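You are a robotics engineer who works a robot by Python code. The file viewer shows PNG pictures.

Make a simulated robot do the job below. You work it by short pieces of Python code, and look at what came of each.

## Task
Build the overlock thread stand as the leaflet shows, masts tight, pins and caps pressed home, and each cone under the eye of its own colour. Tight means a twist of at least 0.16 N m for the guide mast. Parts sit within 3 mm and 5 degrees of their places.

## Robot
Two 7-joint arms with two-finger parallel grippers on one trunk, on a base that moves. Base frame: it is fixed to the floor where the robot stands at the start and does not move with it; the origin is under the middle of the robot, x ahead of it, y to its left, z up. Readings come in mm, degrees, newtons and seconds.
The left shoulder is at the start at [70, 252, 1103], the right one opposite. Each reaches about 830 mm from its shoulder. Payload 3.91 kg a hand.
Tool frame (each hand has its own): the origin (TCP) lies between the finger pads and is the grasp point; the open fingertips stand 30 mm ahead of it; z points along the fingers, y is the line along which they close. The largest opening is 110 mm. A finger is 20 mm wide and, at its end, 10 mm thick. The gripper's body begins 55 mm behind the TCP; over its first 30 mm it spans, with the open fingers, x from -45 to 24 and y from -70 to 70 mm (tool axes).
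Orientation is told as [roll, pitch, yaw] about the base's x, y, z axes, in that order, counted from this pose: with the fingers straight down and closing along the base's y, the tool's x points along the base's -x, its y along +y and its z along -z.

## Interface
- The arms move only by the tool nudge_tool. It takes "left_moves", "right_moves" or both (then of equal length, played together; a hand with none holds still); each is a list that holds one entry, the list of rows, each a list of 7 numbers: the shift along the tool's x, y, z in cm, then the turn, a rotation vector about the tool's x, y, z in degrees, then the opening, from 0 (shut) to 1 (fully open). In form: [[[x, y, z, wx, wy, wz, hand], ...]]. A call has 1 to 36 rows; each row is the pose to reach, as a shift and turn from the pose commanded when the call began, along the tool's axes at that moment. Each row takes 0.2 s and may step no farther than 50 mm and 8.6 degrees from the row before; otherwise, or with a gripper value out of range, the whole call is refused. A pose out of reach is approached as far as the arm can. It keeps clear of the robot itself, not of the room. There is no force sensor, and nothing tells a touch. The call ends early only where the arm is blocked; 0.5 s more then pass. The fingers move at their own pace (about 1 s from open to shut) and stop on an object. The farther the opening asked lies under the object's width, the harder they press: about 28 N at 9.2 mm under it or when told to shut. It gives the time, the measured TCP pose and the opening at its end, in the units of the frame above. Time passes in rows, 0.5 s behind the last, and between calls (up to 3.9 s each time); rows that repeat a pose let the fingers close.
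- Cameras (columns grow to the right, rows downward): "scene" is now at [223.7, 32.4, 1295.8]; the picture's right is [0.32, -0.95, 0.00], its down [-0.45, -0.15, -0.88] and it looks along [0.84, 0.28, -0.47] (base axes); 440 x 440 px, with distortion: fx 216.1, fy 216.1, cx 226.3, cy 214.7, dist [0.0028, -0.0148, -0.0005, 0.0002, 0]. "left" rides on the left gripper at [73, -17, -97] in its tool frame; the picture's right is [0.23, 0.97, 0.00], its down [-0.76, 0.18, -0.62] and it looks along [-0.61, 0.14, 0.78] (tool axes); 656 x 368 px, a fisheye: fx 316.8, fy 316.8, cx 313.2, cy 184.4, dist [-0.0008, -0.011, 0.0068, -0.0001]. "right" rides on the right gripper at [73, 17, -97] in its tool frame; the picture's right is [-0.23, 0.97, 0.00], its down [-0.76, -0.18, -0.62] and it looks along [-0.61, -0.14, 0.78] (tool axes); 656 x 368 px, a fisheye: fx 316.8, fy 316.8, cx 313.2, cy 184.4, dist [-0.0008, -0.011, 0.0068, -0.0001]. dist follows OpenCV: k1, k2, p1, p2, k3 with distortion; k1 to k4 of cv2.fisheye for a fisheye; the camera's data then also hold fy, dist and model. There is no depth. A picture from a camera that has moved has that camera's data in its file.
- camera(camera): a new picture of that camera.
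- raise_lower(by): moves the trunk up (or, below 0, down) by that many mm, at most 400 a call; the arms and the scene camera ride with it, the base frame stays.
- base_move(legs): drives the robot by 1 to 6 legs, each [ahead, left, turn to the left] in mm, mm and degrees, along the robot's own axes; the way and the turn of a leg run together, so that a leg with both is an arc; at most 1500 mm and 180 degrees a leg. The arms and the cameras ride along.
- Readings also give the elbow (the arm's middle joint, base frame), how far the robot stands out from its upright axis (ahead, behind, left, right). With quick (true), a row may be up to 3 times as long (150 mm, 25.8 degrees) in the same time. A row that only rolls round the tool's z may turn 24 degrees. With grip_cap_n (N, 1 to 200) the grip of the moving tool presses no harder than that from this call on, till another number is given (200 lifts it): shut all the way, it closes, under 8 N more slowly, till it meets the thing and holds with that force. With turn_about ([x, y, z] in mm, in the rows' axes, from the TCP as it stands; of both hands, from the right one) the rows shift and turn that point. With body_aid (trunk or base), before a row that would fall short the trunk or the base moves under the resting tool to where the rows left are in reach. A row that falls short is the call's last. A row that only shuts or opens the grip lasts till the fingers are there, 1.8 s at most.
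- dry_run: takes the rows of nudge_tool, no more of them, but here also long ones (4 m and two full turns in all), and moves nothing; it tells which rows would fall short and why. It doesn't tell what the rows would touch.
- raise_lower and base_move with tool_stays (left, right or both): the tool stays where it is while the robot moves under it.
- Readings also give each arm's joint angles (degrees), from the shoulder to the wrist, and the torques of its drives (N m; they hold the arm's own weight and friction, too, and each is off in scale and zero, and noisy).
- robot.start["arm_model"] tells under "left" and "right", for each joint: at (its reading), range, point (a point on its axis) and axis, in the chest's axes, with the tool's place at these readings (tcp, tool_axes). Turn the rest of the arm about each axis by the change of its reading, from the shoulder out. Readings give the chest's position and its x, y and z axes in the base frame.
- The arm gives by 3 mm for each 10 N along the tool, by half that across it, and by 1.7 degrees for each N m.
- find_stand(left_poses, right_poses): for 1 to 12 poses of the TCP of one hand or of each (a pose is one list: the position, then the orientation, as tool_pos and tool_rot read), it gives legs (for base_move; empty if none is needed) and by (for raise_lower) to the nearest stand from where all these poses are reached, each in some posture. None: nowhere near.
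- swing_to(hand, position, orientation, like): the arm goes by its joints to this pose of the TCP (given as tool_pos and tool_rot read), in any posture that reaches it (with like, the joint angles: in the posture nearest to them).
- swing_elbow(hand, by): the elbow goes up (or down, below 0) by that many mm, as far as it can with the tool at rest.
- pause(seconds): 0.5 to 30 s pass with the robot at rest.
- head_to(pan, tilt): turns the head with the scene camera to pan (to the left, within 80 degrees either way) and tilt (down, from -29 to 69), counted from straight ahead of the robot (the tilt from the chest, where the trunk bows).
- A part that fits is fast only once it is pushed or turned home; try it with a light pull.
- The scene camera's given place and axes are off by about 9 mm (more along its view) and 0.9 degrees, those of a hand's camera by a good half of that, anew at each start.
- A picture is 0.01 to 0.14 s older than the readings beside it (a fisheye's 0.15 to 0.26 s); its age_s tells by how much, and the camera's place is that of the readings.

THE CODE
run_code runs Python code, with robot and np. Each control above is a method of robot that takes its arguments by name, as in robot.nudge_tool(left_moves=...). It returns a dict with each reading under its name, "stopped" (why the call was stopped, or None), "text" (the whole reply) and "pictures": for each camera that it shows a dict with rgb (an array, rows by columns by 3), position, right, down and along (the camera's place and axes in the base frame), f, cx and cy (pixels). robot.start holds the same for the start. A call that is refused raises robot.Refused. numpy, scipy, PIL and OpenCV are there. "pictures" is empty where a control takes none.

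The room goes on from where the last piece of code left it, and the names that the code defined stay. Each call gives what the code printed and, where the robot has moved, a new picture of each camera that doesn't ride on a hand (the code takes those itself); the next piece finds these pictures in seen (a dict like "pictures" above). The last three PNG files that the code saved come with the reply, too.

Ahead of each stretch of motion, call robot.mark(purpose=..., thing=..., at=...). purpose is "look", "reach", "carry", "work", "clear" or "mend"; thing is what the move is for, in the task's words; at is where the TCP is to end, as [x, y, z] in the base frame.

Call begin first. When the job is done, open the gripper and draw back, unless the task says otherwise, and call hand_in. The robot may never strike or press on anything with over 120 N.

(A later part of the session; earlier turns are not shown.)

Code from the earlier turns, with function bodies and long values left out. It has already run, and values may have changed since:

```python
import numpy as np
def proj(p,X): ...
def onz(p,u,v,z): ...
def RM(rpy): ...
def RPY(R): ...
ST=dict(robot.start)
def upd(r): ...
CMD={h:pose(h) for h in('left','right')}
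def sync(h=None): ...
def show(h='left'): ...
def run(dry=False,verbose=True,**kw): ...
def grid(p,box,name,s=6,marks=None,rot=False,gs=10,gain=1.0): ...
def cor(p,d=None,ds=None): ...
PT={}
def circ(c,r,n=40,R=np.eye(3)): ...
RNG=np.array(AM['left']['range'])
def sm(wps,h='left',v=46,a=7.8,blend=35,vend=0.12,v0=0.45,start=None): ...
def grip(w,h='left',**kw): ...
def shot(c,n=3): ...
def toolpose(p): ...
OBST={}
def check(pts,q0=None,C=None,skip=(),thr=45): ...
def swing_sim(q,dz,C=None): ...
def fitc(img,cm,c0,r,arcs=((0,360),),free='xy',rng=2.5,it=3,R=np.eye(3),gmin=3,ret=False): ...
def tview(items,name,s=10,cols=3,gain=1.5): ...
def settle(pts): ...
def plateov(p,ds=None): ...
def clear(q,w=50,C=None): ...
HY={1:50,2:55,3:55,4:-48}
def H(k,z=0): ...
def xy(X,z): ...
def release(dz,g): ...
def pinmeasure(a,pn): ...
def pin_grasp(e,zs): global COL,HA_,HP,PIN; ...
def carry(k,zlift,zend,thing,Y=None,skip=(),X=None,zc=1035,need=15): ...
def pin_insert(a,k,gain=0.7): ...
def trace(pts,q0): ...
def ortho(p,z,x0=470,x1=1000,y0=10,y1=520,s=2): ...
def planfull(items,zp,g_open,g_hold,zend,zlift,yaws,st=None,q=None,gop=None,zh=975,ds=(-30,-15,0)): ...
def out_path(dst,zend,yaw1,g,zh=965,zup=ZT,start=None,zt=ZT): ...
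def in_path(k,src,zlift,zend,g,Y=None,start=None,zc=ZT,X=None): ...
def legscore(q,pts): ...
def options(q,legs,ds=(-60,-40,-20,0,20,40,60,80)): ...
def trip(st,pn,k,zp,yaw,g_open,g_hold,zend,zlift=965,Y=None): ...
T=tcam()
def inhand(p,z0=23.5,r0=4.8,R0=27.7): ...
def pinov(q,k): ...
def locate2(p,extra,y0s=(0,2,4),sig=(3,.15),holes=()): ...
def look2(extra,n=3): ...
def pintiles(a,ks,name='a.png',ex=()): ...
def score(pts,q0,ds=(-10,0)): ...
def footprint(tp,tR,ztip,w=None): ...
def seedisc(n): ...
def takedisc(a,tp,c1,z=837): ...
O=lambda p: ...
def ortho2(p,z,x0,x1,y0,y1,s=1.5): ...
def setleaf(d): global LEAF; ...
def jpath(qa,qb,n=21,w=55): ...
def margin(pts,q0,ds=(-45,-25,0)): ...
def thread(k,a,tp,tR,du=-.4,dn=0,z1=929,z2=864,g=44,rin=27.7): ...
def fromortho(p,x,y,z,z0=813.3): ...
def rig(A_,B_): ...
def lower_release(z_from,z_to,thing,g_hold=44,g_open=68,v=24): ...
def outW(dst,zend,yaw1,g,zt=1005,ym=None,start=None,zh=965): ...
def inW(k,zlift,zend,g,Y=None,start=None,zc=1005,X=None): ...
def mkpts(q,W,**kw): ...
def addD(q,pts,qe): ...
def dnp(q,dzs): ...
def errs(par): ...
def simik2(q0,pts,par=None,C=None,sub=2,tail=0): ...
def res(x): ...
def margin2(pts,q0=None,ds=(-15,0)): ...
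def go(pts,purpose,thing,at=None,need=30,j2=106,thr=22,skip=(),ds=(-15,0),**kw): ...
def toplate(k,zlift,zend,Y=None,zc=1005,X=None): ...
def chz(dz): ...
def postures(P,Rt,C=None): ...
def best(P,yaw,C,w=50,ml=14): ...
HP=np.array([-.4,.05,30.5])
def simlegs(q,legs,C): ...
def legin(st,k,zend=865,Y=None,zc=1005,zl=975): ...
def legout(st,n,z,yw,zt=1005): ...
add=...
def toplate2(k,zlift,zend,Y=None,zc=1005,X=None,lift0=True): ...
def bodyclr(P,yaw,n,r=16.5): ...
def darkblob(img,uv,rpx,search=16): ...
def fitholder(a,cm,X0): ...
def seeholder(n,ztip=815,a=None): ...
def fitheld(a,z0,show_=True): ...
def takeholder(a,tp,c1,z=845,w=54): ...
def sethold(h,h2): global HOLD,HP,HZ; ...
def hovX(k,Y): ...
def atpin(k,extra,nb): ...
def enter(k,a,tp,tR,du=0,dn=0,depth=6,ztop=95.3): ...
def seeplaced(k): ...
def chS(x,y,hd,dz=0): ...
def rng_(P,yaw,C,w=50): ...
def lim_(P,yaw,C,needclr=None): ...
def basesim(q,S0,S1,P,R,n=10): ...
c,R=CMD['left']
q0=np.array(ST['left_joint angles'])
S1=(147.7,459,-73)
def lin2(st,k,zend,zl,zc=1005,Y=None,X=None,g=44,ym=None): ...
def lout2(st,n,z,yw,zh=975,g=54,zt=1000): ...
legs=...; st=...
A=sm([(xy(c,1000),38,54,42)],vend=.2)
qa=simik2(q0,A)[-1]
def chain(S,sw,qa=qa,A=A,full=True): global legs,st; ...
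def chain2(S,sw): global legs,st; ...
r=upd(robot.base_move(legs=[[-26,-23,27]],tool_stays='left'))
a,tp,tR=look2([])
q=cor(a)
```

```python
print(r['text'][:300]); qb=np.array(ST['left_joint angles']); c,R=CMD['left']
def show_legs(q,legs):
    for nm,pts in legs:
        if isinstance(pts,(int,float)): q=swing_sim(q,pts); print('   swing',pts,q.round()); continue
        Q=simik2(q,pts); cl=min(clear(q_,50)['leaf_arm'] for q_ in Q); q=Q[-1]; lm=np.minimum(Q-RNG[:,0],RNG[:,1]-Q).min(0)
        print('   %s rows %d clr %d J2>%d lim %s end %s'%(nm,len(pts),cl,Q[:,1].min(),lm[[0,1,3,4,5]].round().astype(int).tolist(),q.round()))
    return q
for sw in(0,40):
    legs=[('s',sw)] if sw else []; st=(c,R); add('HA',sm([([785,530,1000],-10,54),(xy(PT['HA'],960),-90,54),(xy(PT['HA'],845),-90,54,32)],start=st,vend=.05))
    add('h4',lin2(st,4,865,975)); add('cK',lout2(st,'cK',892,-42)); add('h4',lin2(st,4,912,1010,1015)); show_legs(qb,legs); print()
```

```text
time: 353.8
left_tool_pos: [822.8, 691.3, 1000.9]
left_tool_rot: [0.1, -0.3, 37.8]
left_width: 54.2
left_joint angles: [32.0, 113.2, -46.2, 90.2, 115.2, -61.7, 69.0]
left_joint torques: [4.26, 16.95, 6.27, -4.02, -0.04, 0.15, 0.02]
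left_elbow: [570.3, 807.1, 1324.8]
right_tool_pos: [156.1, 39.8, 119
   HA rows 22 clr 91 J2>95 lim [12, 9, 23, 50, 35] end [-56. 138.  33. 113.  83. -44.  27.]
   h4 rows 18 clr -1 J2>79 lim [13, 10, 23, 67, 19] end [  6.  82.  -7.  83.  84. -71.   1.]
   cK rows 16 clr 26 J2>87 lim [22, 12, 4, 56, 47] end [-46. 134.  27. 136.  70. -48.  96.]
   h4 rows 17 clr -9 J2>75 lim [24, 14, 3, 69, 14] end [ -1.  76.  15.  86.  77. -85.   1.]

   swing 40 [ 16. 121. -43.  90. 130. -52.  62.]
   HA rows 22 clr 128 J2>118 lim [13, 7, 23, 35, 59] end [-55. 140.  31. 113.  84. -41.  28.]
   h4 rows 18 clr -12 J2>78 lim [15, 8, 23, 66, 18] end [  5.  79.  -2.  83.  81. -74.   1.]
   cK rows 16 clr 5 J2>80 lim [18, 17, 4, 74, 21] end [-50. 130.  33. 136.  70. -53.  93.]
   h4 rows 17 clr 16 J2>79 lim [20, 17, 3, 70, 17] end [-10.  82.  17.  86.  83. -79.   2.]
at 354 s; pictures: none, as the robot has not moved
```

```python
def two(st,k,zend,zl,mid,ymid,g=44,zc=1005,Y=None,X=None):
    Y=HY[k] if Y is None else Y; p=st[0]; y0=RPY(st[1])[2]; X=H(k) if X is None else X
    P1=sm([(p+[0,0,25],y0,g,22),(xy(p,zl),y0,g),(xy(mid,zc),ymid,g)],start=st,vend=.25)
    P2=sm([(xy(X,zc+8),Y,g)]+([(xy(X,zend),Y,g,32)] if zend<zc else []),start=P1[-1][:2],vend=.05)
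    return P1,P2
for mid in([680,420],[730,480],[770,540]):
  for sw in(50,90):
    print(mid,sw); legs=[('s',40)]; st=(c,R); add('HA',sm([([785,530,1000],-10,54),(xy(PT['HA'],960),-90,54),(xy(PT['HA'],845),-90,54,32)],start=st,vend=.05))
    P1,P2=two(st,4,865,975,mid,-60); add('mid',P1); legs.append(('s',sw)); add('h4',P2); add('cK',lout2(st,'cK',892,-42))
    P1,P2=two(st,4,912,1010,mid,-42,zc=1015); add('mid',P1); legs.append(('s',sw)); add('h4',P2); show_legs(qb,legs)
```

```text
[680, 420] 50
   swing 40 [ 16. 121. -43.  90. 130. -52.  62.]
   HA rows 22 clr 128 J2>118 lim [13, 7, 23, 35, 59] end [-55. 140.  31. 113.  84. -41.  28.]
   mid rows 9 clr 128 J2>113 lim [15, 8, 23, 65, 47] end [-23. 114.  27. 116.  99. -68.  28.]
   swing 50 [-16. 123.  13. 116. 107. -57.  25.]
   h4 rows 12 clr 12 J2>85 lim [55, 27, 28, 55, 47] end [ 13.  85. -17.  83.  88. -68.   1.]
   cK rows 16 clr 32 J2>89 lim [22, 11, 4, 55, 48] end [-46. 135.  27. 136.  70. -47.  96.]
   mid rows 9 clr 128 J2>114 lim [24, 13, 3, 63, 47] end [-21. 114.  26. 117. 101. -68.  45.]
   swing 50 [-14. 124.  12. 117. 109. -58.  42.]
   h4 rows 11 clr 59 J2>94 lim [57, 26, 28, 56, 45] end [ 15.  95. -22.  87.  97. -65.   2.]
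[680, 420] 90
   swing 40 [ 16. 121. -43.  90. 130. -52.  62.]
   HA rows 22 clr 128 J2>118 lim [13, 7, 23, 35, 59] end [-55. 140.  31. 113.  84. -41.  28.]
   mid rows 9 clr 128 J2>113 lim [15, 8, 23, 65, 47] end [-23. 114.  27. 116.  99. -68.  28.]
   swing 90 [-13. 133.   4. 116. 116. -47.  20.]
   h4 rows 12 clr 51 J2>99 lim [43, 17, 28, 47, 54] end [-25. 100.   3.  83. 105. -52.  -1.]
   cK rows 16 clr 55 J2>98 lim [24, 9, 4, 51, 52] end [-44. 136.  25. 136.  70. -45.  97.]
   mid rows 9 clr 134 J2>115 lim [25, 12, 3, 62, 48] end [-20. 115.  24. 117. 102. -67.  45.]
   swing 90 [-11. 136.   2. 117. 119. -46.  36.]
   h4 rows 11 clr 74 J2>102 lim [59, 15, 28, 46, 52] end [ -2. 102. -15.  87. 106. -57.  -0.]
[730, 480] 50
   swing 40 [ 16. 121. -43.  90. 130. -52.  62.]
   HA rows 22 clr 128 J2>118 lim [13, 7, 23, 35, 59] end [-55. 140.  31. 113.  84. -41.  28.]
   mid rows 10 clr 97 J2>101 lim [15, 8, 23, 66, 38] end [-14. 101.  22. 111.  95. -77.  15.]
   swing 50 [ -6. 111.   6. 111. 102. -67.  13.]
   h4 rows 10 clr 15 J2>86 lim [67, 39, 35, 58, 43] end [ 17.  86. -23.  83.  89. -66.   1.]
   cK rows 16 clr 32 J2>89 lim [21, 13, 4, 58, 43] end [-47. 133.  29. 136.  70. -49.  95.]
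   mid rows 10 clr 103 J2>101 lim [23, 14, 3, 68, 37] end [-11. 102.  20. 111.  96. -78.  33.]
   swing 50 [ -4. 111.   6. 111. 103. -68.  31.]
   h4 rows 9 clr 57 J2>94 lim [69, 38, 34, 58, 42] end [ 20.  94. -26.  87.  96. -66.   2.]
[730, 480] 90
   swing 40 [ 16. 121. -43.  90. 130. -52.  62.]
   HA rows 22 clr 128 J2>118 lim [13, 7, 23, 35, 59] end [-55. 140.  31. 113.  84. -41.  28.]
   mid rows 10 clr 97 J2>101 lim [15, 8, 23, 66, 38] end [-14. 101.  22. 111.  95. -77.  15.]
   swing 90 [ -5. 119.  -1. 111. 109. -58.  11.]
   h4 rows 10 clr 46 J2>93 lim [42, 30, 35, 50, 52] end [-26.  98.   8.  83. 102. -55.   0.]
   cK rows 16 clr 18 J2>79 lim [19, 17, 4, 69, 20] end [-49. 130.  32. 136.  70. -52.  93.]
   mid rows 10 clr 98 J2>99 lim [20, 17, 3, 69, 35] end [-16. 100.  26. 111.  95. -80.  33.]
   swing 90 [ -3. 117.   0. 111. 108. -61.  29.]
   h4 rows 9 clr 63 J2>96 lim [69, 32, 34, 53, 47] end [  9.  96. -19.  87.  99. -63.   1.]
[770, 540] 50
   swing 40 [ 16. 121. -43.  90. 130. -52.  62.]
   HA rows 22 clr 128 J2>118 lim [13, 7, 23, 35, 59] end [-55. 140.  31. 113.  84. -41.  28.]
   mid rows 11 clr 59 J2>86 lim [15, 8, 22, 67, 24] end [ -5.  86.  23. 105.  87. -91.   3.]
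   swing 50 [-68.  89.  83. 105.  89. -87.   3.]
   h4 rows 9 clr 31 J2>84 lim [4, 55, 41, 69, 26] end [-54.  92.  42.  83.  95. -61.   1.]
   cK rows 16 clr 34 J2>84 lim [13, 21, 4, 71, 25] end [-55. 126.  40. 136.  70. -58.  91.]
   mid rows 11 clr 68 J2>87 lim [16, 21, 3, 72, 24] end [-19.  88.  37. 105.  88. -91.  21.]
   swing 50 [-68.  89.  85. 105.  90. -89.  21.]
   h4 rows 8 clr 41 J2>84 lim [4, 59, 41, 74, 24] end [-52.  88.  52.  86.  90. -72.   2.]
[770, 540] 90
   swing 40 [ 16. 121. -43.  90. 130. -52.  62.]
   HA rows 22 clr 128 J2>118 lim [13, 7, 23, 35, 59] end [-55. 140.  31. 113.  84. -41.  28.]
   mid rows 11 clr 59 J2>86 lim [15, 8, 22, 67, 24] end [ -5.  86.  23. 105.  87. -91.   3.]
   swing 90 [-68.  89.  83. 105.  89. -87.   3.]
   h4 rows 9 clr 31 J2>84 lim [4, 55, 41, 69, 26] end [-54.  92.  42.  83.  95. -61.   1.]
   cK rows 16 clr 34 J2>84 lim [13, 21, 4, 71, 25] end [-55. 126.  40. 136.  70. -58.  91.]
   mid rows 11 clr 68 J2>87 lim [16, 21, 3, 72, 24] end [-19.  88.  37. 105.  88. -91.  21.]
   swing 90 [-68.  89.  85. 105.  90. -89.  21.]
   h4 rows 8 clr 41 J2>84 lim [4, 59, 41, 74, 24] end [-52.  88.  52.  86.  90. -72.   2.]
at 354 s; pictures: none, as the robot has not moved
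```

```python
robot.mark(purpose='reach',thing='orange holder',at=list(map(float,xy(PT['HA'],848))))
r=upd(robot.swing_elbow(hand='left',by=40)); show('left')
D=PT['HA']+[0,3,0]
pts=settle(sm([([785,530,1000],-15,54),(xy(D,965),-90,54),(xy(D,885),-90,54,32)],vend=.04))
if go(pts,'reach','orange holder',xy(PT['HA'],848),j2=108,skip=('HA',)):
    a,tp,tR,c1=seeholder('HA',818); q=cor(a)
    grid(a,(0,0,656,368),'b.png',2,[proj(q,circ(PT[n],16.5)) for n in('cY','cR','cK','cP')]+[proj(q,circ(xy(PT[n],806),27)) for n in('cY','cR','cK','cP')],gs=50,gain=1.3)
```

```text
left t 355.0 pos [ 822.7  691.4 1000.7] rot [ 0.2 -0.2 37.8] w 54.2 | meas-cmd [-0.1  0.1 -0.2] [ 0.28 -0.04  0.  ] | stopped None
   q [15.7, 120.4, -42.7, 90.1, 129.2, -52.4, 62.1] elbow [579.1, 769.3, 1365.6] tau [6.16, 16.67, 4.68, -5.16, -0.16, 0.14, 0.01]
  margins [(118, 111, 87), (128, 117, 88)]
rows 22 err 0.0 q [-43. 145.  22. 117.  93. -36.  25.] elbow [ 642.  523. 1324.] {'leaf_arm': (131, 9)}
left t 359.5 pos [592.3 345.4 884.3] rot [  0.1   0.3 -90. ] w 54.2 | meas-cmd [ 0.54 -1.33 -0.7 ] [ 0.3 -0.1 -0. ] | stopped None
   q [-47.6, 138.0, 29.9, 117.1, 88.4, -44.3, 25.3] elbow [655.5, 549.3, 1293.5] tau [13.93, 2.28, 4.8, -1.39, -0.14, 0.16, 0.0]
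  hole [591.52 347.85 837.01   5.02] top [591.65 347.62 837.01  15.39]
HA tcp [592.66 346.28 884.13] d [-1.14  1.57]
at 360 s; pictures: scene, a.png, b.png
```

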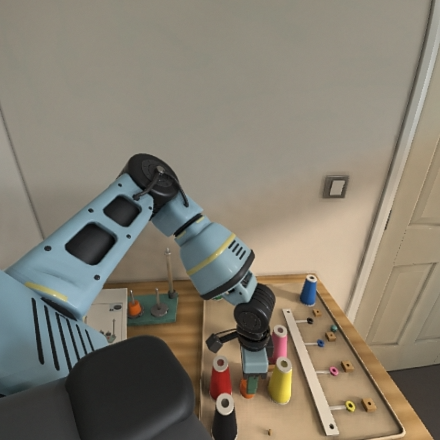

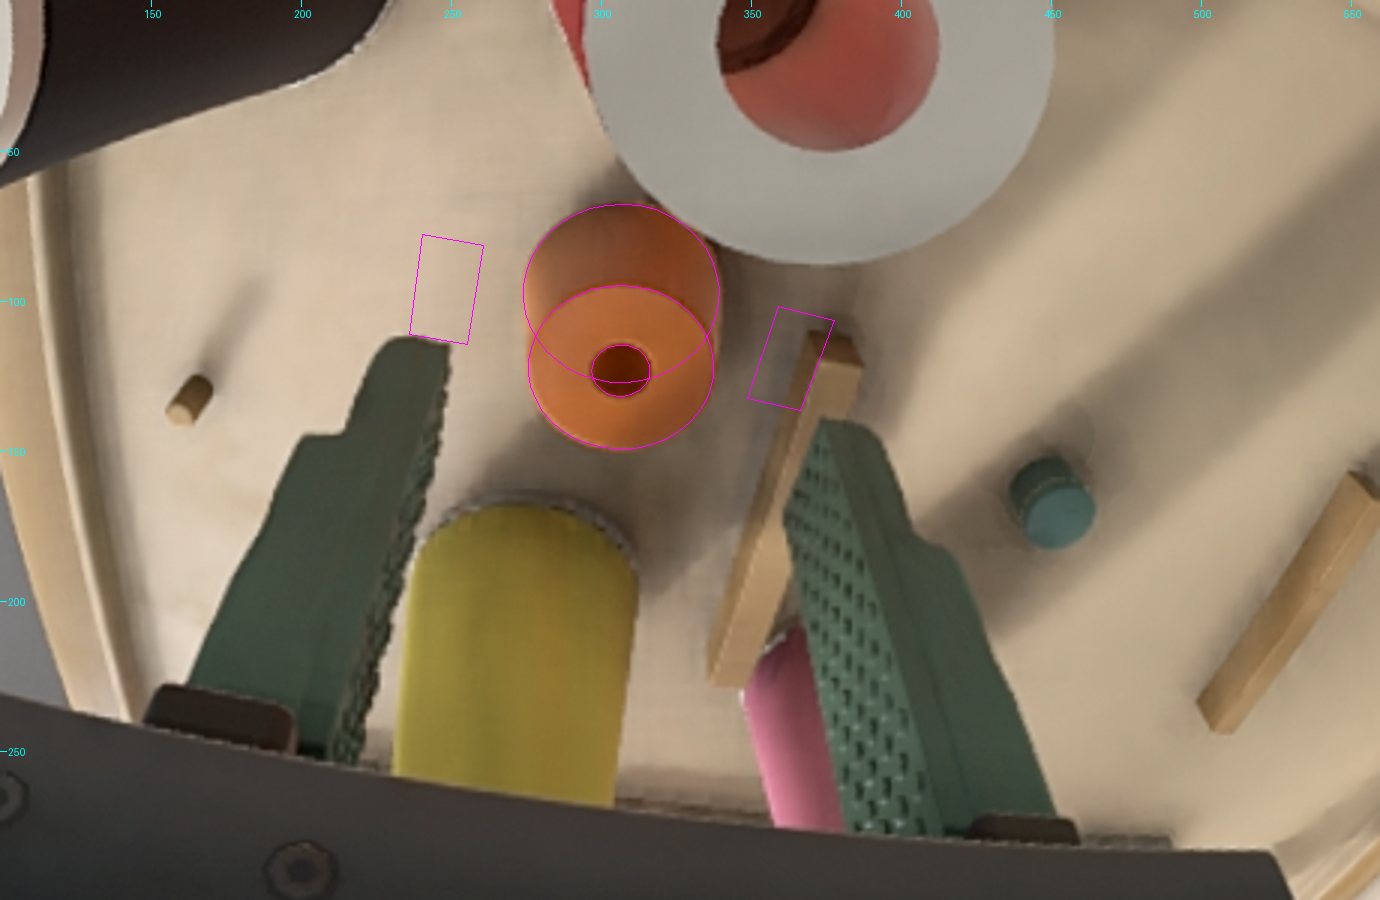

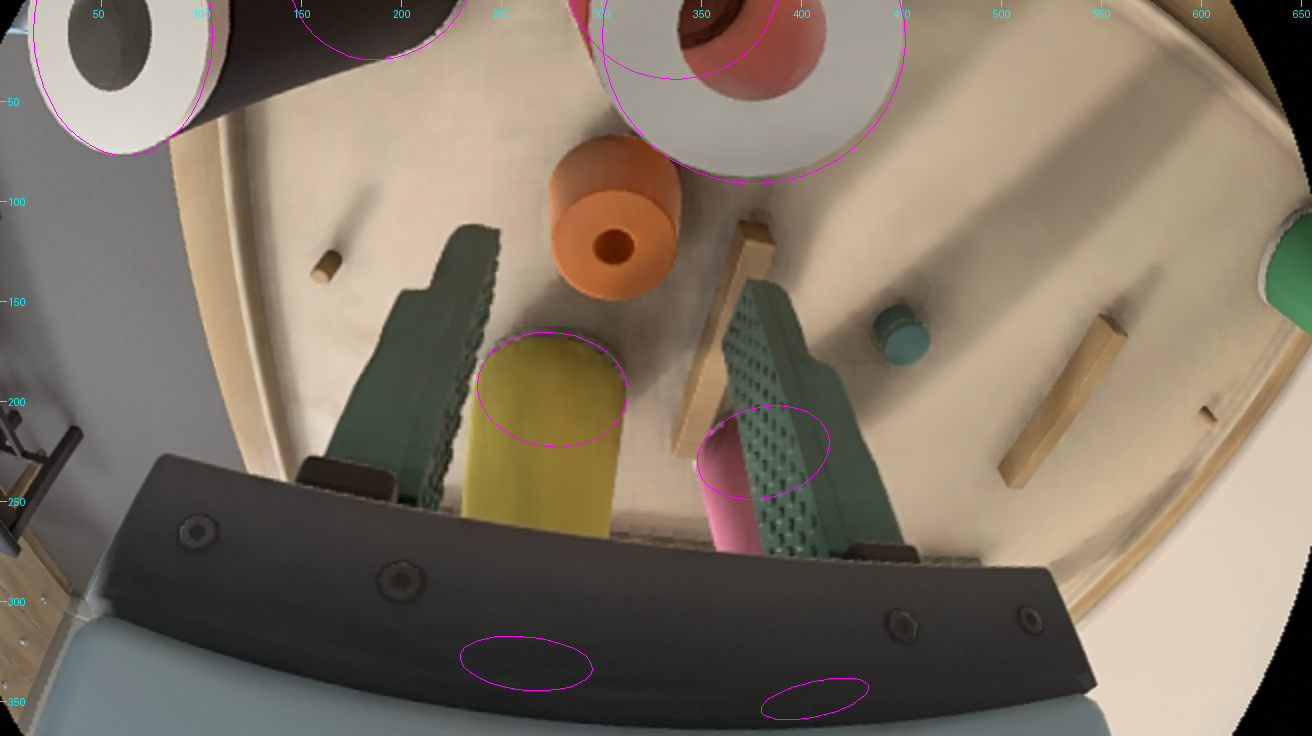

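```python
b0=onz(q,369,110,805.5); print('strip bottom edge',b0,onz(q,336,221,805.5))
for z in(815,820,825): print(z,onz(q,372.5,121,z),onz(q,336.5,228,z))
c1[0]-=.5
a,h,h2=takeholder(a,tp,c1+[0,2,0,0],z=849,w=46) if b0[0]>c1[0]+23+10+2 else (None,None,None)
```

```text
strip bottom edge [629.49 349.25 805.5 ] [635.16 255.32 805.5 ]
815 [630.75 346.89 815.  ] [634.28 257.34 815.  ]
820 [629.05 349.12 820.  ] [632.48 262.33 820.  ]
825 [627.36 351.34 825.  ] [630.67 267.32 825.  ]
left t 361.1 pos [590.8 348.3 847.9] rot [  0.1   0.3 -90. ] w 34.3 | meas-cmd [ 0.68 -2.   -1.97] [ 0.3 -0.1 -0. ] | stopped None
   q [-53.0, 139.7, 29.3, 114.7, 83.6, -40.8, 28.6] elbow [658.1, 536.3, 1271.6] tau [14.16, 2.13, 4.8, -1.09, -0.12, 0.14, 0.02]
  z0 10.571063439356521
  hole [-2.03 -0.17 10.57  5.07] top [-2.18 -0.08 10.57 15.35]
at 361 s; pictures: scene, a.png
```

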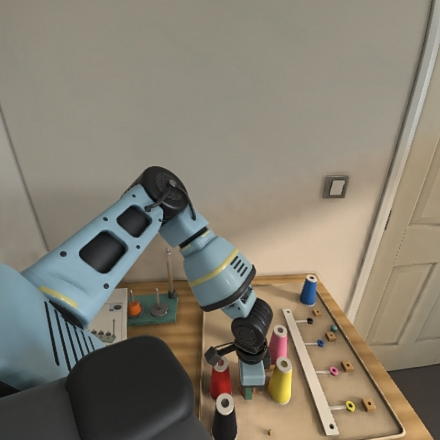

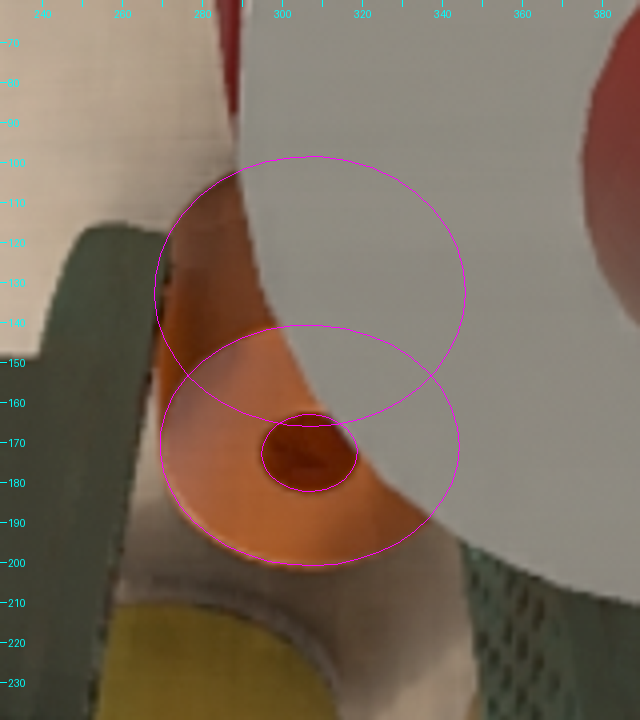

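```python
sethold(h,h2); OBST.pop('HA',None); X=hovX(4,-42)
P1,P2=two(CMD['left'],4,919+HP[2],975,[685,425],-65,g=22,X=X); P2=settle(P2)
for sw in(100,120,140): show_legs(ST['left_joint angles'],[('mid',P1),('s',sw),('h4',P2),('down',[(P2[-1][0]-[0,0,z],P2[-1][1],.3) for z in(15,40,65,95)])])
check(P1,thr=25)
robot.mark(purpose='carry',thing='orange holder',at=list(map(float,xy(H(4),867))))
r=run(left=P1)
r=upd(robot.swing_elbow(hand='left',by=125)); show('left'); print(margin2(P2,ds=(-30,-15,0)))
```

```text
mid rows 8 clr 126 J2>113 lim [17, 9, 21, 64, 47] end [-21. 113.  26. 116. 100. -68.  22.]
   swing 100 [-12. 136.   1. 116. 119. -45.  12.]
   h4 rows 10 clr 115 J2>112 lim [58, 14, 28, 44, 56] end [  5. 112. -24.  90. 116. -55.  -3.]
   down rows 4 clr 55 J2>102 lim [48, 36, 54, 49, 61] end [-20. 102.  -3.  85. 107. -50.  -0.]
   mid rows 8 clr 126 J2>113 lim [17, 9, 21, 64, 47] end [-21. 113.  26. 116. 100. -68.  22.]
   swing 120 [-12. 143.  -3. 116. 128. -39.   6.]
   h4 rows 10 clr 121 J2>115 lim [58, 7, 28, 38, 60] end [  1. 116. -25.  90. 122. -51.  -6.]
   down rows 4 clr 62 J2>107 lim [46, 33, 54, 43, 65] end [-22. 108.  -7.  85. 115. -45.  -3.]
   mid rows 8 clr 126 J2>113 lim [17, 9, 21, 64, 47] end [-21. 113.  26. 116. 100. -68.  22.]
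   swing 140 [-13. 147.  -6. 116. 135. -35.   0.]
   h4 rows 10 clr 125 J2>118 lim [57, 3, 28, 32, 63] end [ -1. 118. -26.  90. 126. -49.  -8.]
   down rows 4 clr 66 J2>110 lim [44, 30, 54, 39, 67] end [-24. 111. -10.  85. 120. -42.  -5.]
rows 8 err 0.0 q [-18. 116.  21. 116. 102. -65.  21.] elbow [ 636.  703. 1320.] {'leaf_arm': (134, 7), 'cK': (22, 0), 'cR': (20, 0), 'cY': (17, 0)}
left t 363.2 pos [ 684.5  423.6 1001.6] rot [  0.1  -0.1 -65.1] w 34.3 | meas-cmd [-0.5 -1.4 -3.4] [-0.05 -0.13 -0.1 ] | stopped None
   q [-21.0, 116.2, 21.8, 115.9, 101.0, -64.3, 21.3] elbow [635.2, 704.2, 1322.4] tau [10.11, 9.08, 6.64, -2.28, -0.14, 0.27, 0.09]
left t 364.7 pos [ 684.8  423.9 1001.6] rot [  0.1  -0.1 -65.1] w 34.3 | meas-cmd [-0.2 -1.1 -3.4] [-0.05 -0.13 -0.1 ] | stopped None
   q [-14.1, 145.3, -4.8, 115.9, 131.0, -35.7, 3.2] elbow [589.8, 595.4, 1430.1] tau [11.43, 6.51, 3.24, -4.78, -0.11, 0.11, -0.05]
[(114, 111, 116), (119, 114, 120), (124, 117, 124)]
at 365 s; pictures: scene
```

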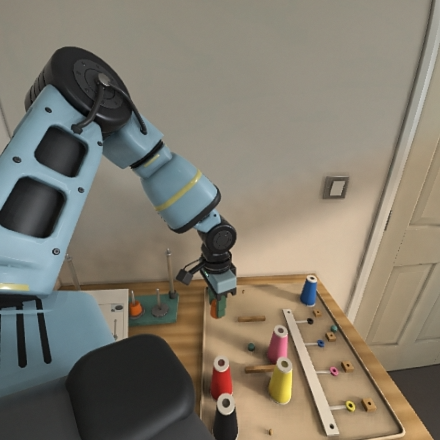

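```python
CMD['left']=(np.array(ST['left_tool_pos'],float),CMD['left'][1])
P2=settle(sm([(xy(X,1010),-42,22),(xy(X,919+HP[2]),-42,22,32)],vend=.05))
if go(P2,'carry','orange holder',xy(H(4),867),j2=110):
    a,tp,tR=atpin(4,HOLD,[(4,7),(3,95),(4,55)]); fitheld(a,HZ,False)
    print(margin2([(CMD['left'][0]-[0,0,z],CMD['left'][1],.3) for z in(5,15,15,40,65,95)]))
```

```text
margins [(119, 114, 120), (124, 117, 124)]
rows 10 err 0.0 q [ -6. 122. -26.  90. 133. -46. -12.] elbow [ 615.  720. 1352.] {'leaf_arm': (130, 8), 'pin4': (20, 8)}
left t 367.1 pos [828.4 622.6 964.9] rot [  0.4   0.1 -42.2] w 34.3 | meas-cmd [0.3  1.6  3.83] [ 0.36 -0.19 -0.2 ] | stopped None
   q [0.3, 116.2, -24.6, 89.8, 122.3, -51.4, -6.1] elbow [610.8, 747.6, 1334.2] tau [7.57, 16.26, 5.21, -4.3, -0.11, 0.05, 0.04]
  locate2 129 n 82 [ 0.7   4.28 -0.1  -0.04 -0.03  0.12]
  held pt (plate) [   0.38 -116.11  106.19] tcp-cmd [1.06 6.17 3.87] rpy [0.38, 0.08, -42.08]
  hole [-1.76 -0.02 10.57  4.92] top [-1.56  0.1  10.57 15.55]
[(56, 103, 108), (62, 108, 116)]
at 367 s; pictures: scene, a.png, b.png
```

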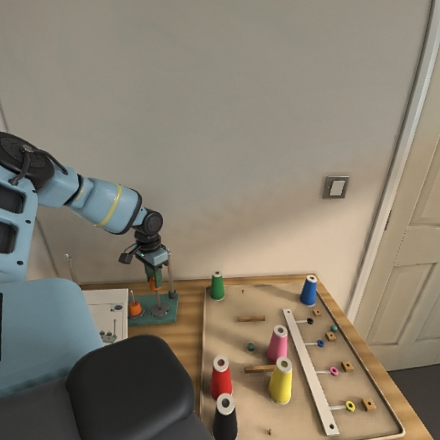

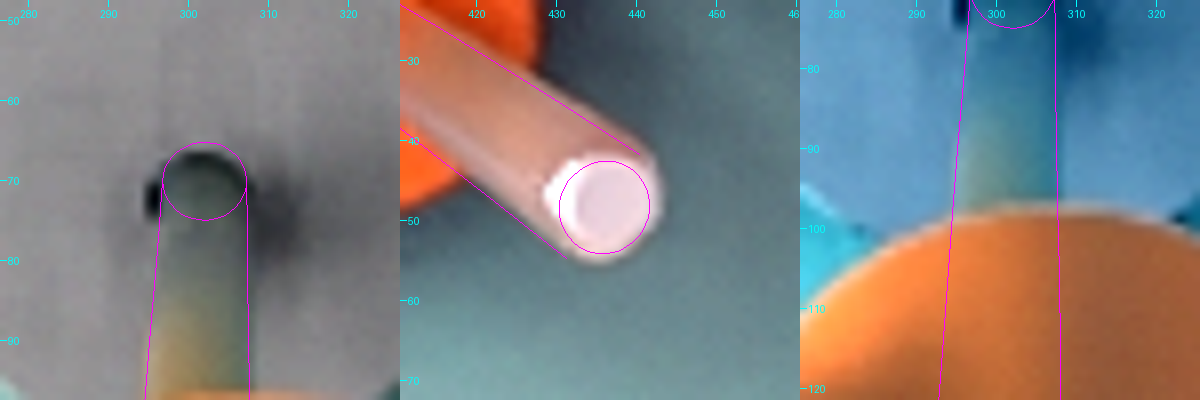

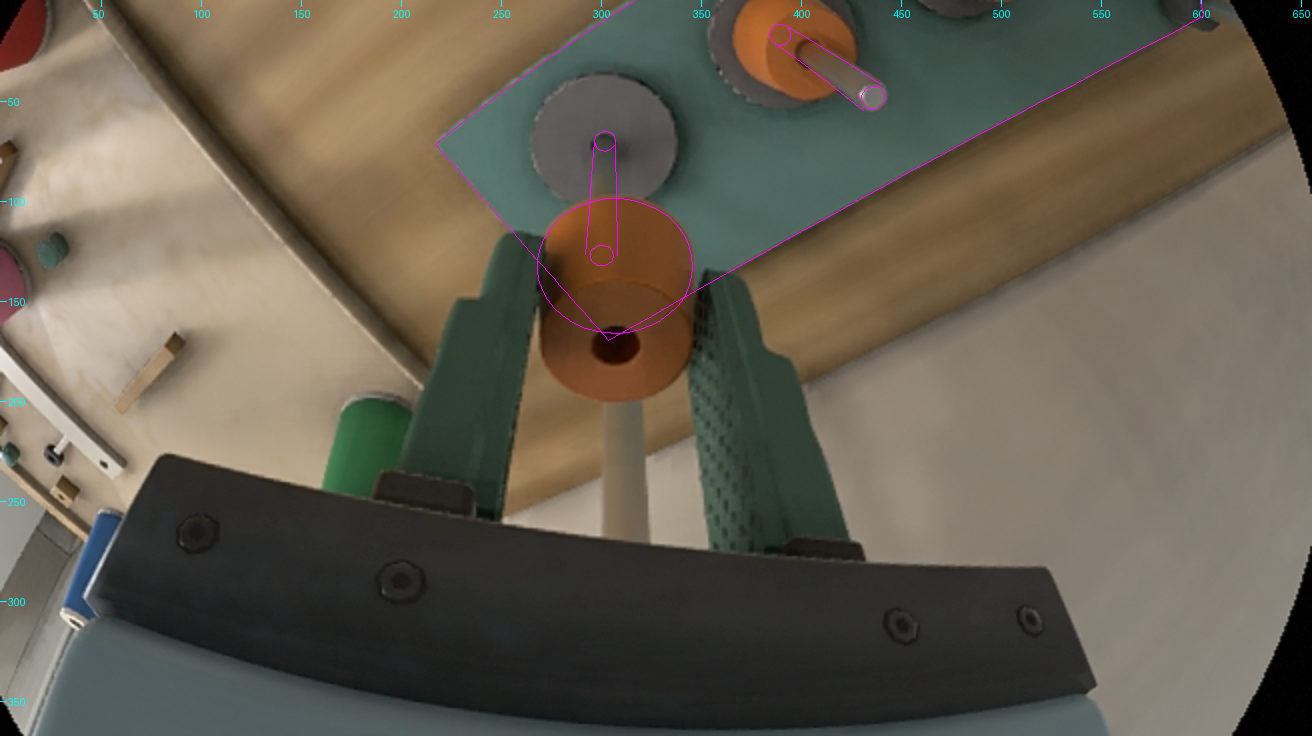

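```python
sethold(*fitheld(a,HZ,False))
b,F,e=enter(4,a,tp,tR,du=0); h,h2=fitheld(b,HZ,False)
if abs(F[2])<4 and e<2.5 and abs(h[0]-HP[0])<.6:
    lower_release(89.3+min(e,0),9.8,'orange holder',g_hold=22,g_open=54,v=26); seeplaced(4)
    OBST['hold4']=(H(4)[0],H(4)[1],858,19)
else: fitheld(b,HZ)
```

```text
hole [-1.76 -0.02 10.57  4.92] top [-1.56  0.1  10.57 15.55]
  corr [  0.22  -4.33 -16.89]
  F [ 0.53 -0.77 -2.38] short by 0.9
  hole [-1.76 -0.03 10.57  4.92] top [-1.56  0.1  10.57 15.53]
rows 5 err 0.0 q [-26. 108.  -6.  84. 116. -44.  -3.] elbow [ 637.  734. 1267.] {'leaf_arm': (63, 4), 'mastR': (10, 0), 'pin4': (1, 4)}
left t 369.9 pos [829.4 617.  867.4] rot [  0.4   0.2 -41.7] w 53.9 | meas-cmd [1.08 0.33 2.72] [ 0.43 -0.12  0.3 ] | stopped None
   q [-25.2, 109.2, -6.4, 83.9, 117.0, -43.9, -3.2] elbow [638.0, 732.0, 1272.2] tau [8.89, 12.15, 4.68, -3.81, -0.07, 0.11, 0.0]
at 370 s; pictures: scene, b.png
```

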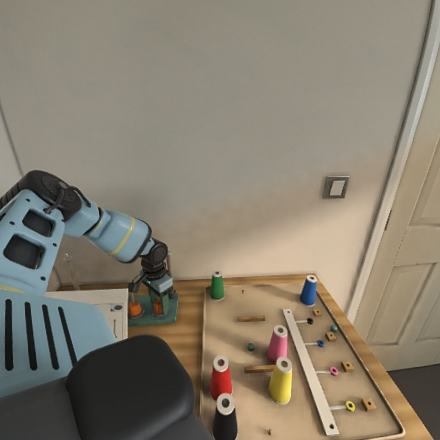

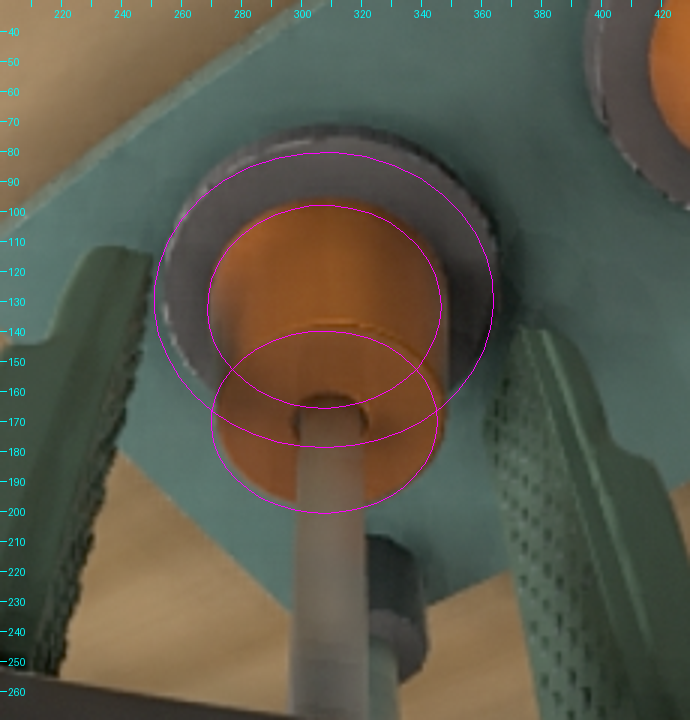

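```python
CMD['left']=(np.array(ST['left_tool_pos'],float)-[0,0,1],CMD['left'][1]); c,R=CMD['left']; PT['cK']=np.array([515,404.5,909.7]); D=PT['cK']
for sw in(0,25):
  for yw in(-42,-20):
    A=settle(sm([(xy(c,975),-42,54,42),([760,520,990],-42,60),([640,420,985],yw,66),(xy(D+[10,-10,0],975),yw,66),(xy(D,945),yw,66,32)],vend=.04)); st=(np.array(xy(D,895)),A[-1][1])
    P1=sm([(xy(D,920),yw,30,22),(xy(D+[12,-12,0],1016),yw,30),([670,420,1018],yw,30)],start=st,vend=.25)
    P2=sm([(xy(H(4),1018),-42,30),(xy(H(4),1008),-42,30,20)],start=P1[-1][:2],vend=.05)
    print(sw,yw); show_legs(ST['left_joint angles'],([('s',sw)] if sw else [])+[('cK',A),('dn',[st+(.5,)]*2),('mid',P1),('s',120),('h4',P2),('dn',[(np.array(xy(H(4),z)),P2[-1][1],.3) for z in(980,950,914)])])
check(A,thr=30,skip=('cK','hold4'));
```

```text
0 -42
   cK rows 15 clr 73 J2>109 lim [38, 0, 4, 42, 63] end [-30. 141.  19. 140.  82. -40.  92.]
   dn rows 2 clr 143 J2>139 lim [26, 6, 7, 94, 73] end [-42. 139.  22. 137.  70. -42.  98.]
   mid rows 8 clr 144 J2>116 lim [27, 9, 4, 61, 49] end [-17. 117.  21. 119. 103. -66.  46.]
   swing 120 [-11. 147.  -5. 119. 133. -36.  27.]
   h4 rows 8 clr 142 J2>117 lim [59, 3, 26, 34, 58] end [  8. 118. -27.  90. 123. -57.  -7.]
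   dn rows 3 clr 87 J2>108 lim [61, 32, 54, 43, 60] end [ -7. 109. -17.  87. 115. -50.  -4.]
0 -20
   cK rows 15 clr 73 J2>109 lim [38, 0, 4, 42, 63] end [-30. 141.  19. 140.  82. -40. 114.]
   dn rows 2 clr 143 J2>139 lim [26, 6, 7, 94, 73] end [-42. 139.  22. 137.  70. -42. 121.]
   mid rows 8 clr 144 J2>116 lim [27, 9, 4, 61, 49] end [-17. 117.  21. 119. 103. -66.  68.]
   swing 120 [-11. 147.  -5. 119. 133. -36.  49.]
   h4 rows 8 clr 142 J2>115 lim [59, 4, 26, 34, 55] end [ 11. 116. -26.  90. 120. -60.  -5.]
   dn rows 3 clr 82 J2>105 lim [64, 34, 54, 46, 58] end [ -4. 106. -17.  87. 111. -53.  -2.]
25 -42
   swing 25 [-29. 118. -14.  84. 134. -36. -12.]
   cK rows 15 clr 83 J2>118 lim [38, 0, 4, 29, 71] end [-30. 141.  19. 140.  82. -40.  92.]
   dn rows 2 clr 143 J2>139 lim [26, 6, 7, 94, 73] end [-42. 139.  22. 137.  70. -42.  99.]
   mid rows 8 clr 144 J2>116 lim [27, 9, 4, 61, 49] end [-17. 117.  21. 119. 103. -66.  46.]
   swing 120 [-11. 147.  -5. 119. 133. -36.  27.]
   h4 rows 8 clr 142 J2>117 lim [59, 3, 26, 34, 58] end [  8. 118. -27.  90. 123. -57.  -7.]
   dn rows 3 clr 87 J2>108 lim [61, 32, 54, 43, 60] end [ -7. 109. -17.  87. 115. -50.  -4.]
25 -20
   swing 25 [-29. 118. -14.  84. 134. -36. -12.]
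   cK rows 15 clr 83 J2>118 lim [38, 0, 4, 29, 71] end [-30. 141.  19. 140.  82. -40. 114.]
   dn rows 2 clr 143 J2>139 lim [26, 6, 7, 94, 73] end [-42. 139.  22. 137.  70. -42. 121.]
   mid rows 8 clr 144 J2>116 lim [27, 9, 4, 61, 49] end [-17. 117.  21. 119. 103. -66.  68.]
   swing 120 [-11. 147.  -5. 119. 133. -36.  49.]
   h4 rows 8 clr 142 J2>115 lim [59, 4, 26, 35, 55] end [ 11. 116. -26.  90. 120. -60.  -5.]
   dn rows 3 clr 82 J2>105 lim [64, 34, 54, 47, 58] end [ -4. 106. -17.  87. 111. -53.  -2.]
rows 15 err 0.0 q [-27. 147.  15. 140.  82. -34. 115.] elbow [ 613.  544. 1392.] {'leaf_arm': (73, 0), 'mastR': (10, 1), 'pin4': (17, 0)}
at 370 s; pictures: none, as the robot has not moved
```

```python
A=settle(sm([(xy(c,975),-42,54,42),([760,520,990],-42,60),([640,420,985],-42,66),(xy(D+[10,-10,0],975),-42,66),(xy(D,948),-42,66,32)],vend=.04))
def fitcone(a,cm,X0,rng=8):
    c2=fitc(a['rgb'],cm,X0,16.5,free='xy',rng=rng); c1=fitc(a['rgb'],cm,c2[:3],8,free='xyr',rng=4); c2=fitc(a['rgb'],cm,c1[:3],16.5,free='xyr',rng=3); print('  hole',c1,'top',c2); return c1,c2
def seecone(n,ztip=865):
    a=shot('left',3); tp,tR=toolpose(a); q=cor(a); c1,c2=fitcone(a,q,PT[n],14); print(n,'tcp',tp,'d',c2[:2]-tp[:2])
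    grid(a,(100,0,560,300),'a.png',3,[proj(q,circ(c2[:3],c2[3])),proj(q,circ(c1[:3],c1[3])),proj(q,circ(xy(c2[:3],805.5),27))]+[proj(q,f+[*(c2[:2]-tp[:2]),0]) for f in footprint(tp,tR,ztip)],gs=50,gain=1.3)
    PT[n]=c2[:3]; return a,tp,tR,c2
if go(A,'reach','black cone',xy(D,895),j2=100,skip=('cK','hold4')):
    a,tp,tR,c1=seecone('cK')
```

```text
margins [(67, 105, 82), (73, 109, 83)]
rows 15 err 0.0 q [-27. 147.  15. 141.  83. -34.  93.] elbow [ 612.  546. 1395.] {'leaf_arm': (73, 0), 'mastR': (11, 1), 'pin4': (17, 0)}
left t 373.0 pos [513.4 402.2 947.1] rot [  0.5   0.  -41.9] w 65.3 | meas-cmd [-1.6 -2.3 -0.9] [ 0.37 -0.33  0.1 ] | stopped None
   q [-33.8, 132.8, 27.5, 140.5, 82.0, -51.1, 89.7] elbow [647.0, 598.5, 1335.8] tau [10.87, 3.27, 4.14, -0.78, -0.05, 0.27, 0.01]
  hole [511.35 406.18 909.7    7.76] top [510.99 406.34 909.7   16.92]
cK tcp [514.09 403.35 947.48] d [-3.11  2.99]
at 373 s; pictures: scene, a.png
```

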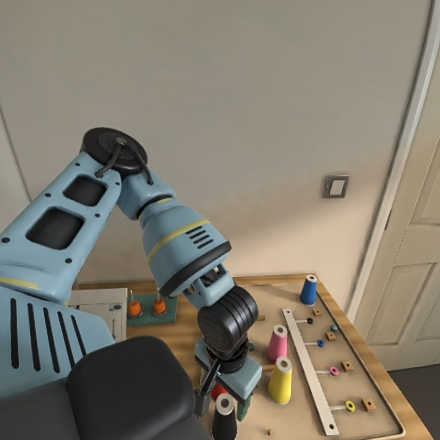

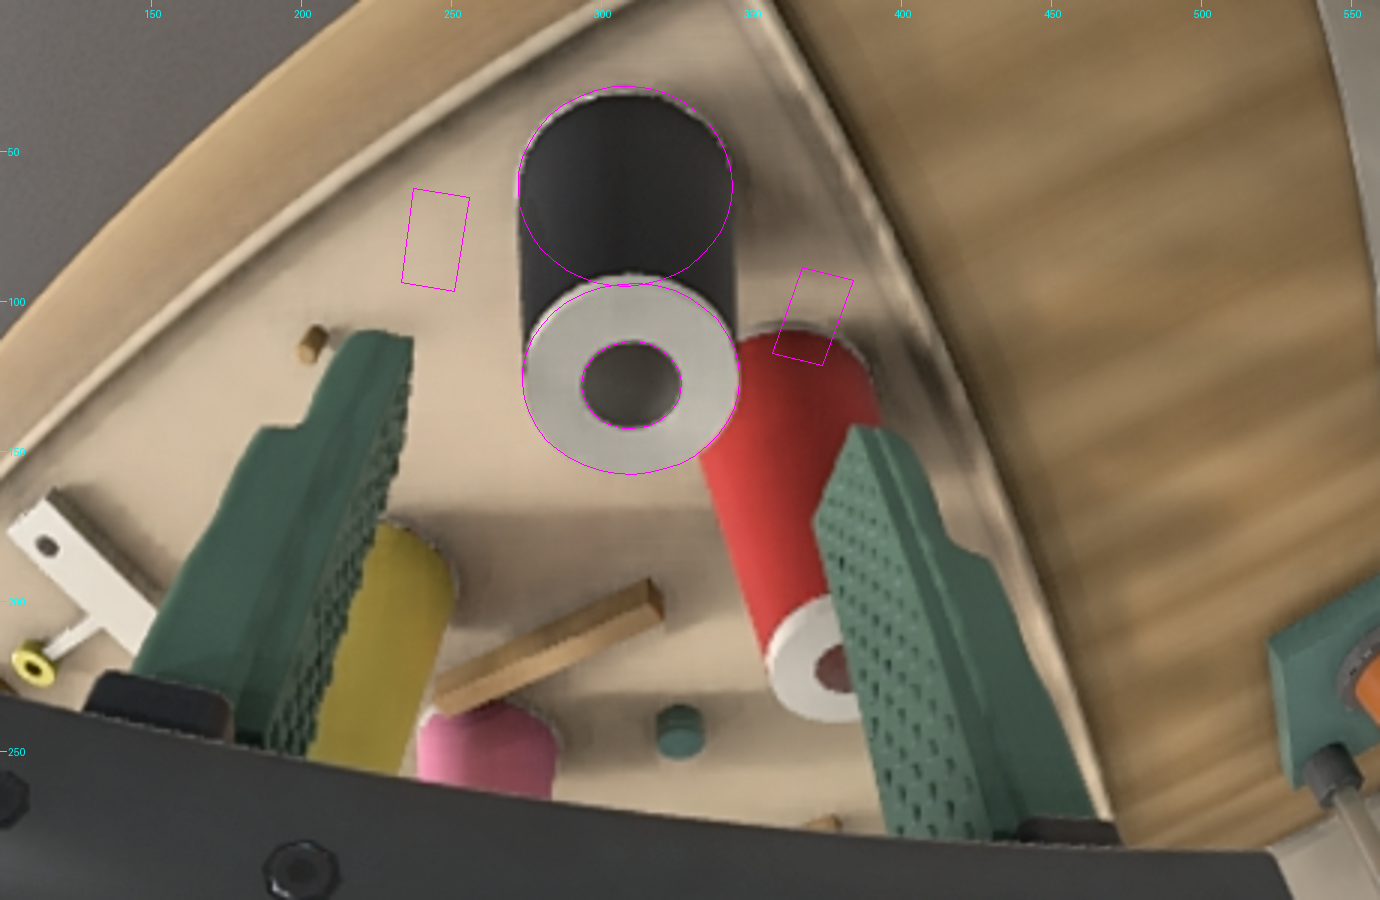

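```python
def heldcone(a,z0,show_=True):
    c1,c2=fitcone(a,T,np.array([0,0,z0]),7); c3=fitc(a['rgb'],T,c1[:3]+[0,0,104],27,arcs=((-55,55),),free='xy',rng=4); print('  base',c3)
    if show_: tview([(a,(230,30,390,270),[circ(c2[:3],c2[3]),circ(c1[:3],c1[3]),circ(c3[:3],27)])],'a.png',4,1,1.3)
    return c1,c2,c3
def takecone(a,tp,c1,thing,z=895,w=66):
    c,R=CMD['left']; tgt=c+np.array([c1[0]-tp[0],c1[1]-tp[1],z-tp[2]])
    robot.mark(purpose='reach',thing=thing,at=list(map(float,tgt)))
    r=run(left=[(c+(tgt-c)*[.9,.9,.2],R,w/110),(c+(tgt-c)*[1,1,.62],R,w/110),(c+(tgt-c)*[1,1,.94],R,w/110),(tgt,R,w/110)],verbose=False)
    if r['stopped'] or ST['left_tool_pos'][2]>tgt[2]+4: show('left'); print('NOT DOWN'); return None
    grip(28); a=shot('left',3); z0=toolpose(a)[0][2]-909.7; print('  z0',z0)
    return (a,)+heldcone(a,z0)
a,h,h2,h3=takecone(a,tp,c1,'black cone')
```

```text
left t 375.0 pos [511.2 408.6 896.6] rot [  0.4   0.1 -41.9] w 41.0 | meas-cmd [-0.69  1.11  1.08] [ 0.36 -0.19  0.1 ] | stopped None
   q [-44.1, 134.8, 26.5, 137.7, 70.1, -47.9, 96.8] elbow [657.1, 570.3, 1298.0] tau [11.26, 3.2, 4.26, 0.24, -0.13, 0.14, 0.03]
  z0 -13.46985788269194
  hole [  0.14  -0.89 -13.47   8.59] top [  1.05  -0.3  -13.47  16.4 ]
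  base [-2.38 -1.24 90.53 27.  ]
at 375 s; pictures: scene, a.png
```

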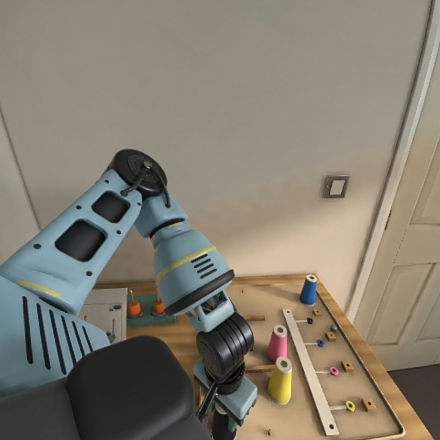

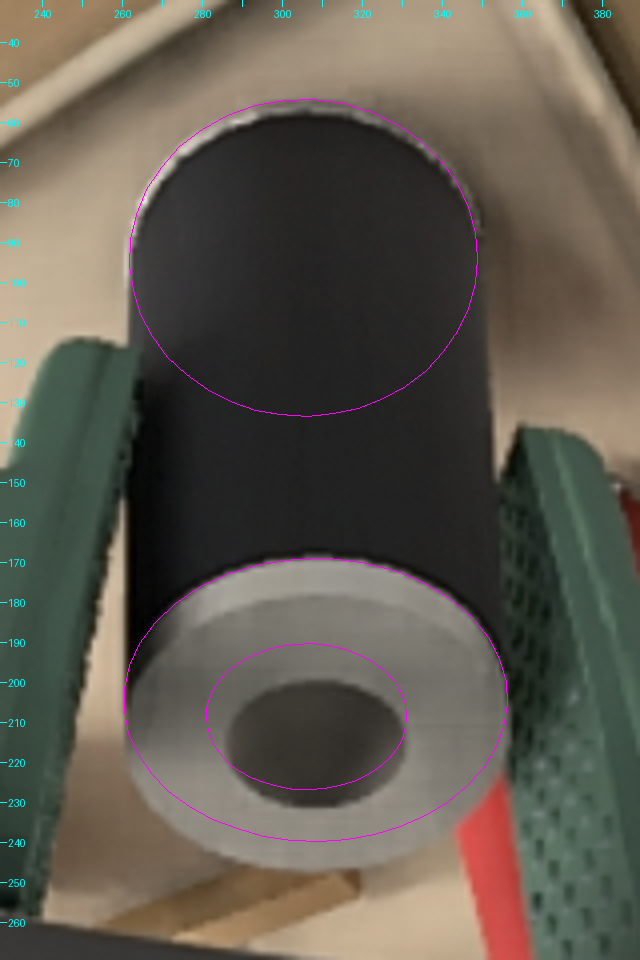

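```python
def heldcone(a,z0,show_=True):
    u,v=darkblob(a['rgb'],proj(T,[0,0,z0]),18,search=18); X=onz(T,u,v,z0)
    c1=fitc(a['rgb'],T,X,7.8,free='xyr',rng=4); c2=fitc(a['rgb'],T,c1[:3],16.8,arcs=((100,260),),free='xy',rng=3); c3=fitc(a['rgb'],T,c1[:3]+[0,0,104],27,arcs=((-55,55),),free='xy',rng=4); print('  hole',c1,'top',c2,'base',c3)
    if show_: tview([(a,(230,30,390,270),[circ(c2[:3],c2[3]),circ(c1[:3],c1[3]),circ(c3[:3],27)])],'a.png',3,1,1.3)
    return c1,c2,c3
def setcone(h,h3):
    global HP,HOLD,HZ
    HZ=h[2]; HP=np.array([(h[0]+h3[0])/2,(h[1]+h3[1])/2,HZ+104.2]); HOLD=[np.vstack([circ(HP-[0,0,104],18),circ(HP,28)])]
h,h2,h3=heldcone(a,-13.5); setcone(h,h3); OBST.pop('cK',None)
c,R=CMD['left']; X=hovX(4,-42); g=28
P1=sm([(c+[0,0,25],-42,g,22),(xy(c+[12,-12,0],1018),-42,g),([675,420,1020],-42,g)],vend=.25)
check(P1,thr=30); run(left=P1,dry=True)
robot.mark(purpose='carry',thing='black cone',at=list(map(float,xy(H(4),915))))
r=run(left=P1)
if not r['stopped']:
    r=upd(robot.swing_elbow(hand='left',by=115)); show('left')
    a=shot('left',2); heldcone(a,HZ)
```

```text
hole [ -2.79   0.61 -13.5    7.87] top [ -2.93   0.49 -13.5   16.8 ] base [-4.15 -0.28 90.5  27.  ]
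rows 9 err 0.0 q [-16. 117.  22. 118. 103. -67.  45.] elbow [ 633.  703. 1325.] {'leaf_arm': (132, 0)}
every row is in reach
left t 377.2 pos [ 676.   419.1 1019.1] rot [  0.2   0.  -41.9] w 41.0 | meas-cmd [ 1.  -0.9 -0.9] [ 0.15 -0.13  0.1 ] | stopped None
   q [-17.0, 116.9, 21.7, 117.6, 102.9, -66.5, 45.6] elbow [634.6, 702.3, 1323.8] tau [10.3, 9.39, 6.67, -2.76, -0.19, 0.22, 0.05]
left t 378.8 pos [ 675.7  419.1 1018.9] rot [  0.2   0.  -41.9] w 41.0 | meas-cmd [ 0.7 -0.9 -1.1] [ 0.15 -0.13  0.1 ] | stopped None
   q [-10.7, 145.4, -3.7, 117.6, 130.6, -38.4, 28.3] elbow [580.6, 603.8, 1439.9] tau [12.23, 6.9, 3.67, -4.55, -0.2, 0.02, 0.06]
  hole [ -2.75   0.61 -13.5    7.87] top [ -2.77   0.49 -13.5   16.8 ] base [-3.75  0.16 90.5  27.  ]
at 379 s; pictures: scene, a.png
```

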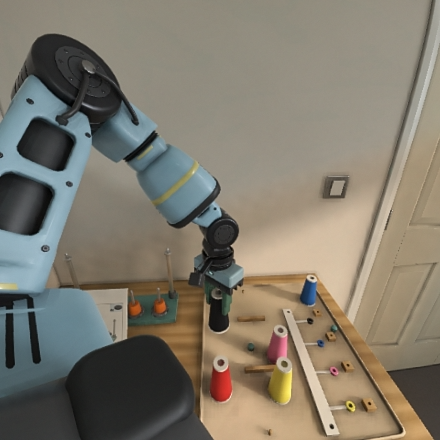

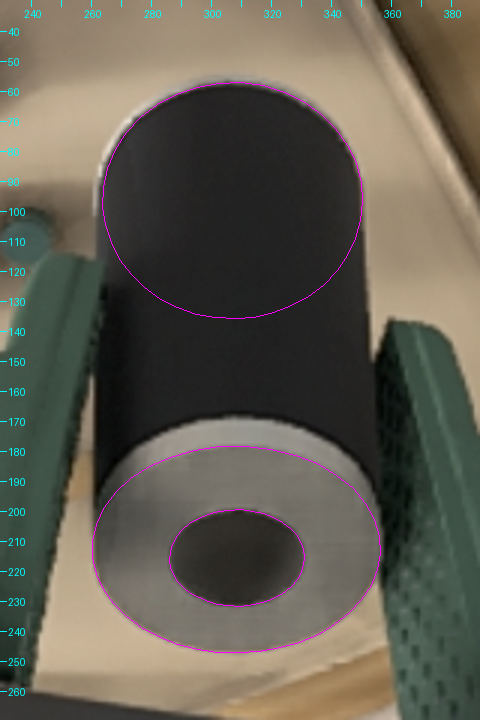

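```python
HP=np.array([-3.1,.3,90.7]); X=hovX(4,-42)+[0,-2,0]
P2=settle(sm([(xy(X,1020),-42,28),(xy(X,1010),-42,28,20)],vend=.05))
if go(P2,'carry','black cone',xy(H(4),915),j2=110):
    a,tp,tR=atpin(4,HOLD,[(3,40),(3,95),(2,95)]); heldcone(a,HZ,False)
    print(margin2([(CMD['left'][0]-[0,0,z],CMD['left'][1],.3) for z in(5,15,15,40,65,95)]))
```

```text
margins [(145, 115, 118), (145, 117, 122)]
rows 9 err 0.0 q [  6. 121. -28.  91. 128. -54.  -9.] elbow [ 597.  743. 1365.] {'leaf_arm': (145, 3)}
left t 380.7 pos [ 827.9  618.1 1013.2] rot [  0.2   0.  -41.9] w 41.0 | meas-cmd [ 0.82 -1.25  3.2 ] [ 0.15 -0.13  0.1 ] | stopped None
   q [10.5, 116.8, -26.3, 91.3, 120.1, -59.1, -4.3] elbow [594.5, 763.7, 1346.2] tau [7.05, 16.64, 6.18, -4.29, -0.19, 0.22, 0.07]
  locate2 135 n 87 [-0.36  4.44 -0.62 -0.03 -0.01  0.11]
  held pt (plate) [  -0.65 -120.08  104.52] tcp-cmd [0.36 4.05 1.9 ] rpy [0.22, 0.04, -41.85]
  hole [ -2.78   0.59 -13.5    7.87] top [ -2.85   0.49 -13.5   16.8 ] base [-3.77 -0.24 90.5  27.  ]
[(75, 103, 106), (83, 107, 112)]
at 381 s; pictures: scene, a.png, b.png
```

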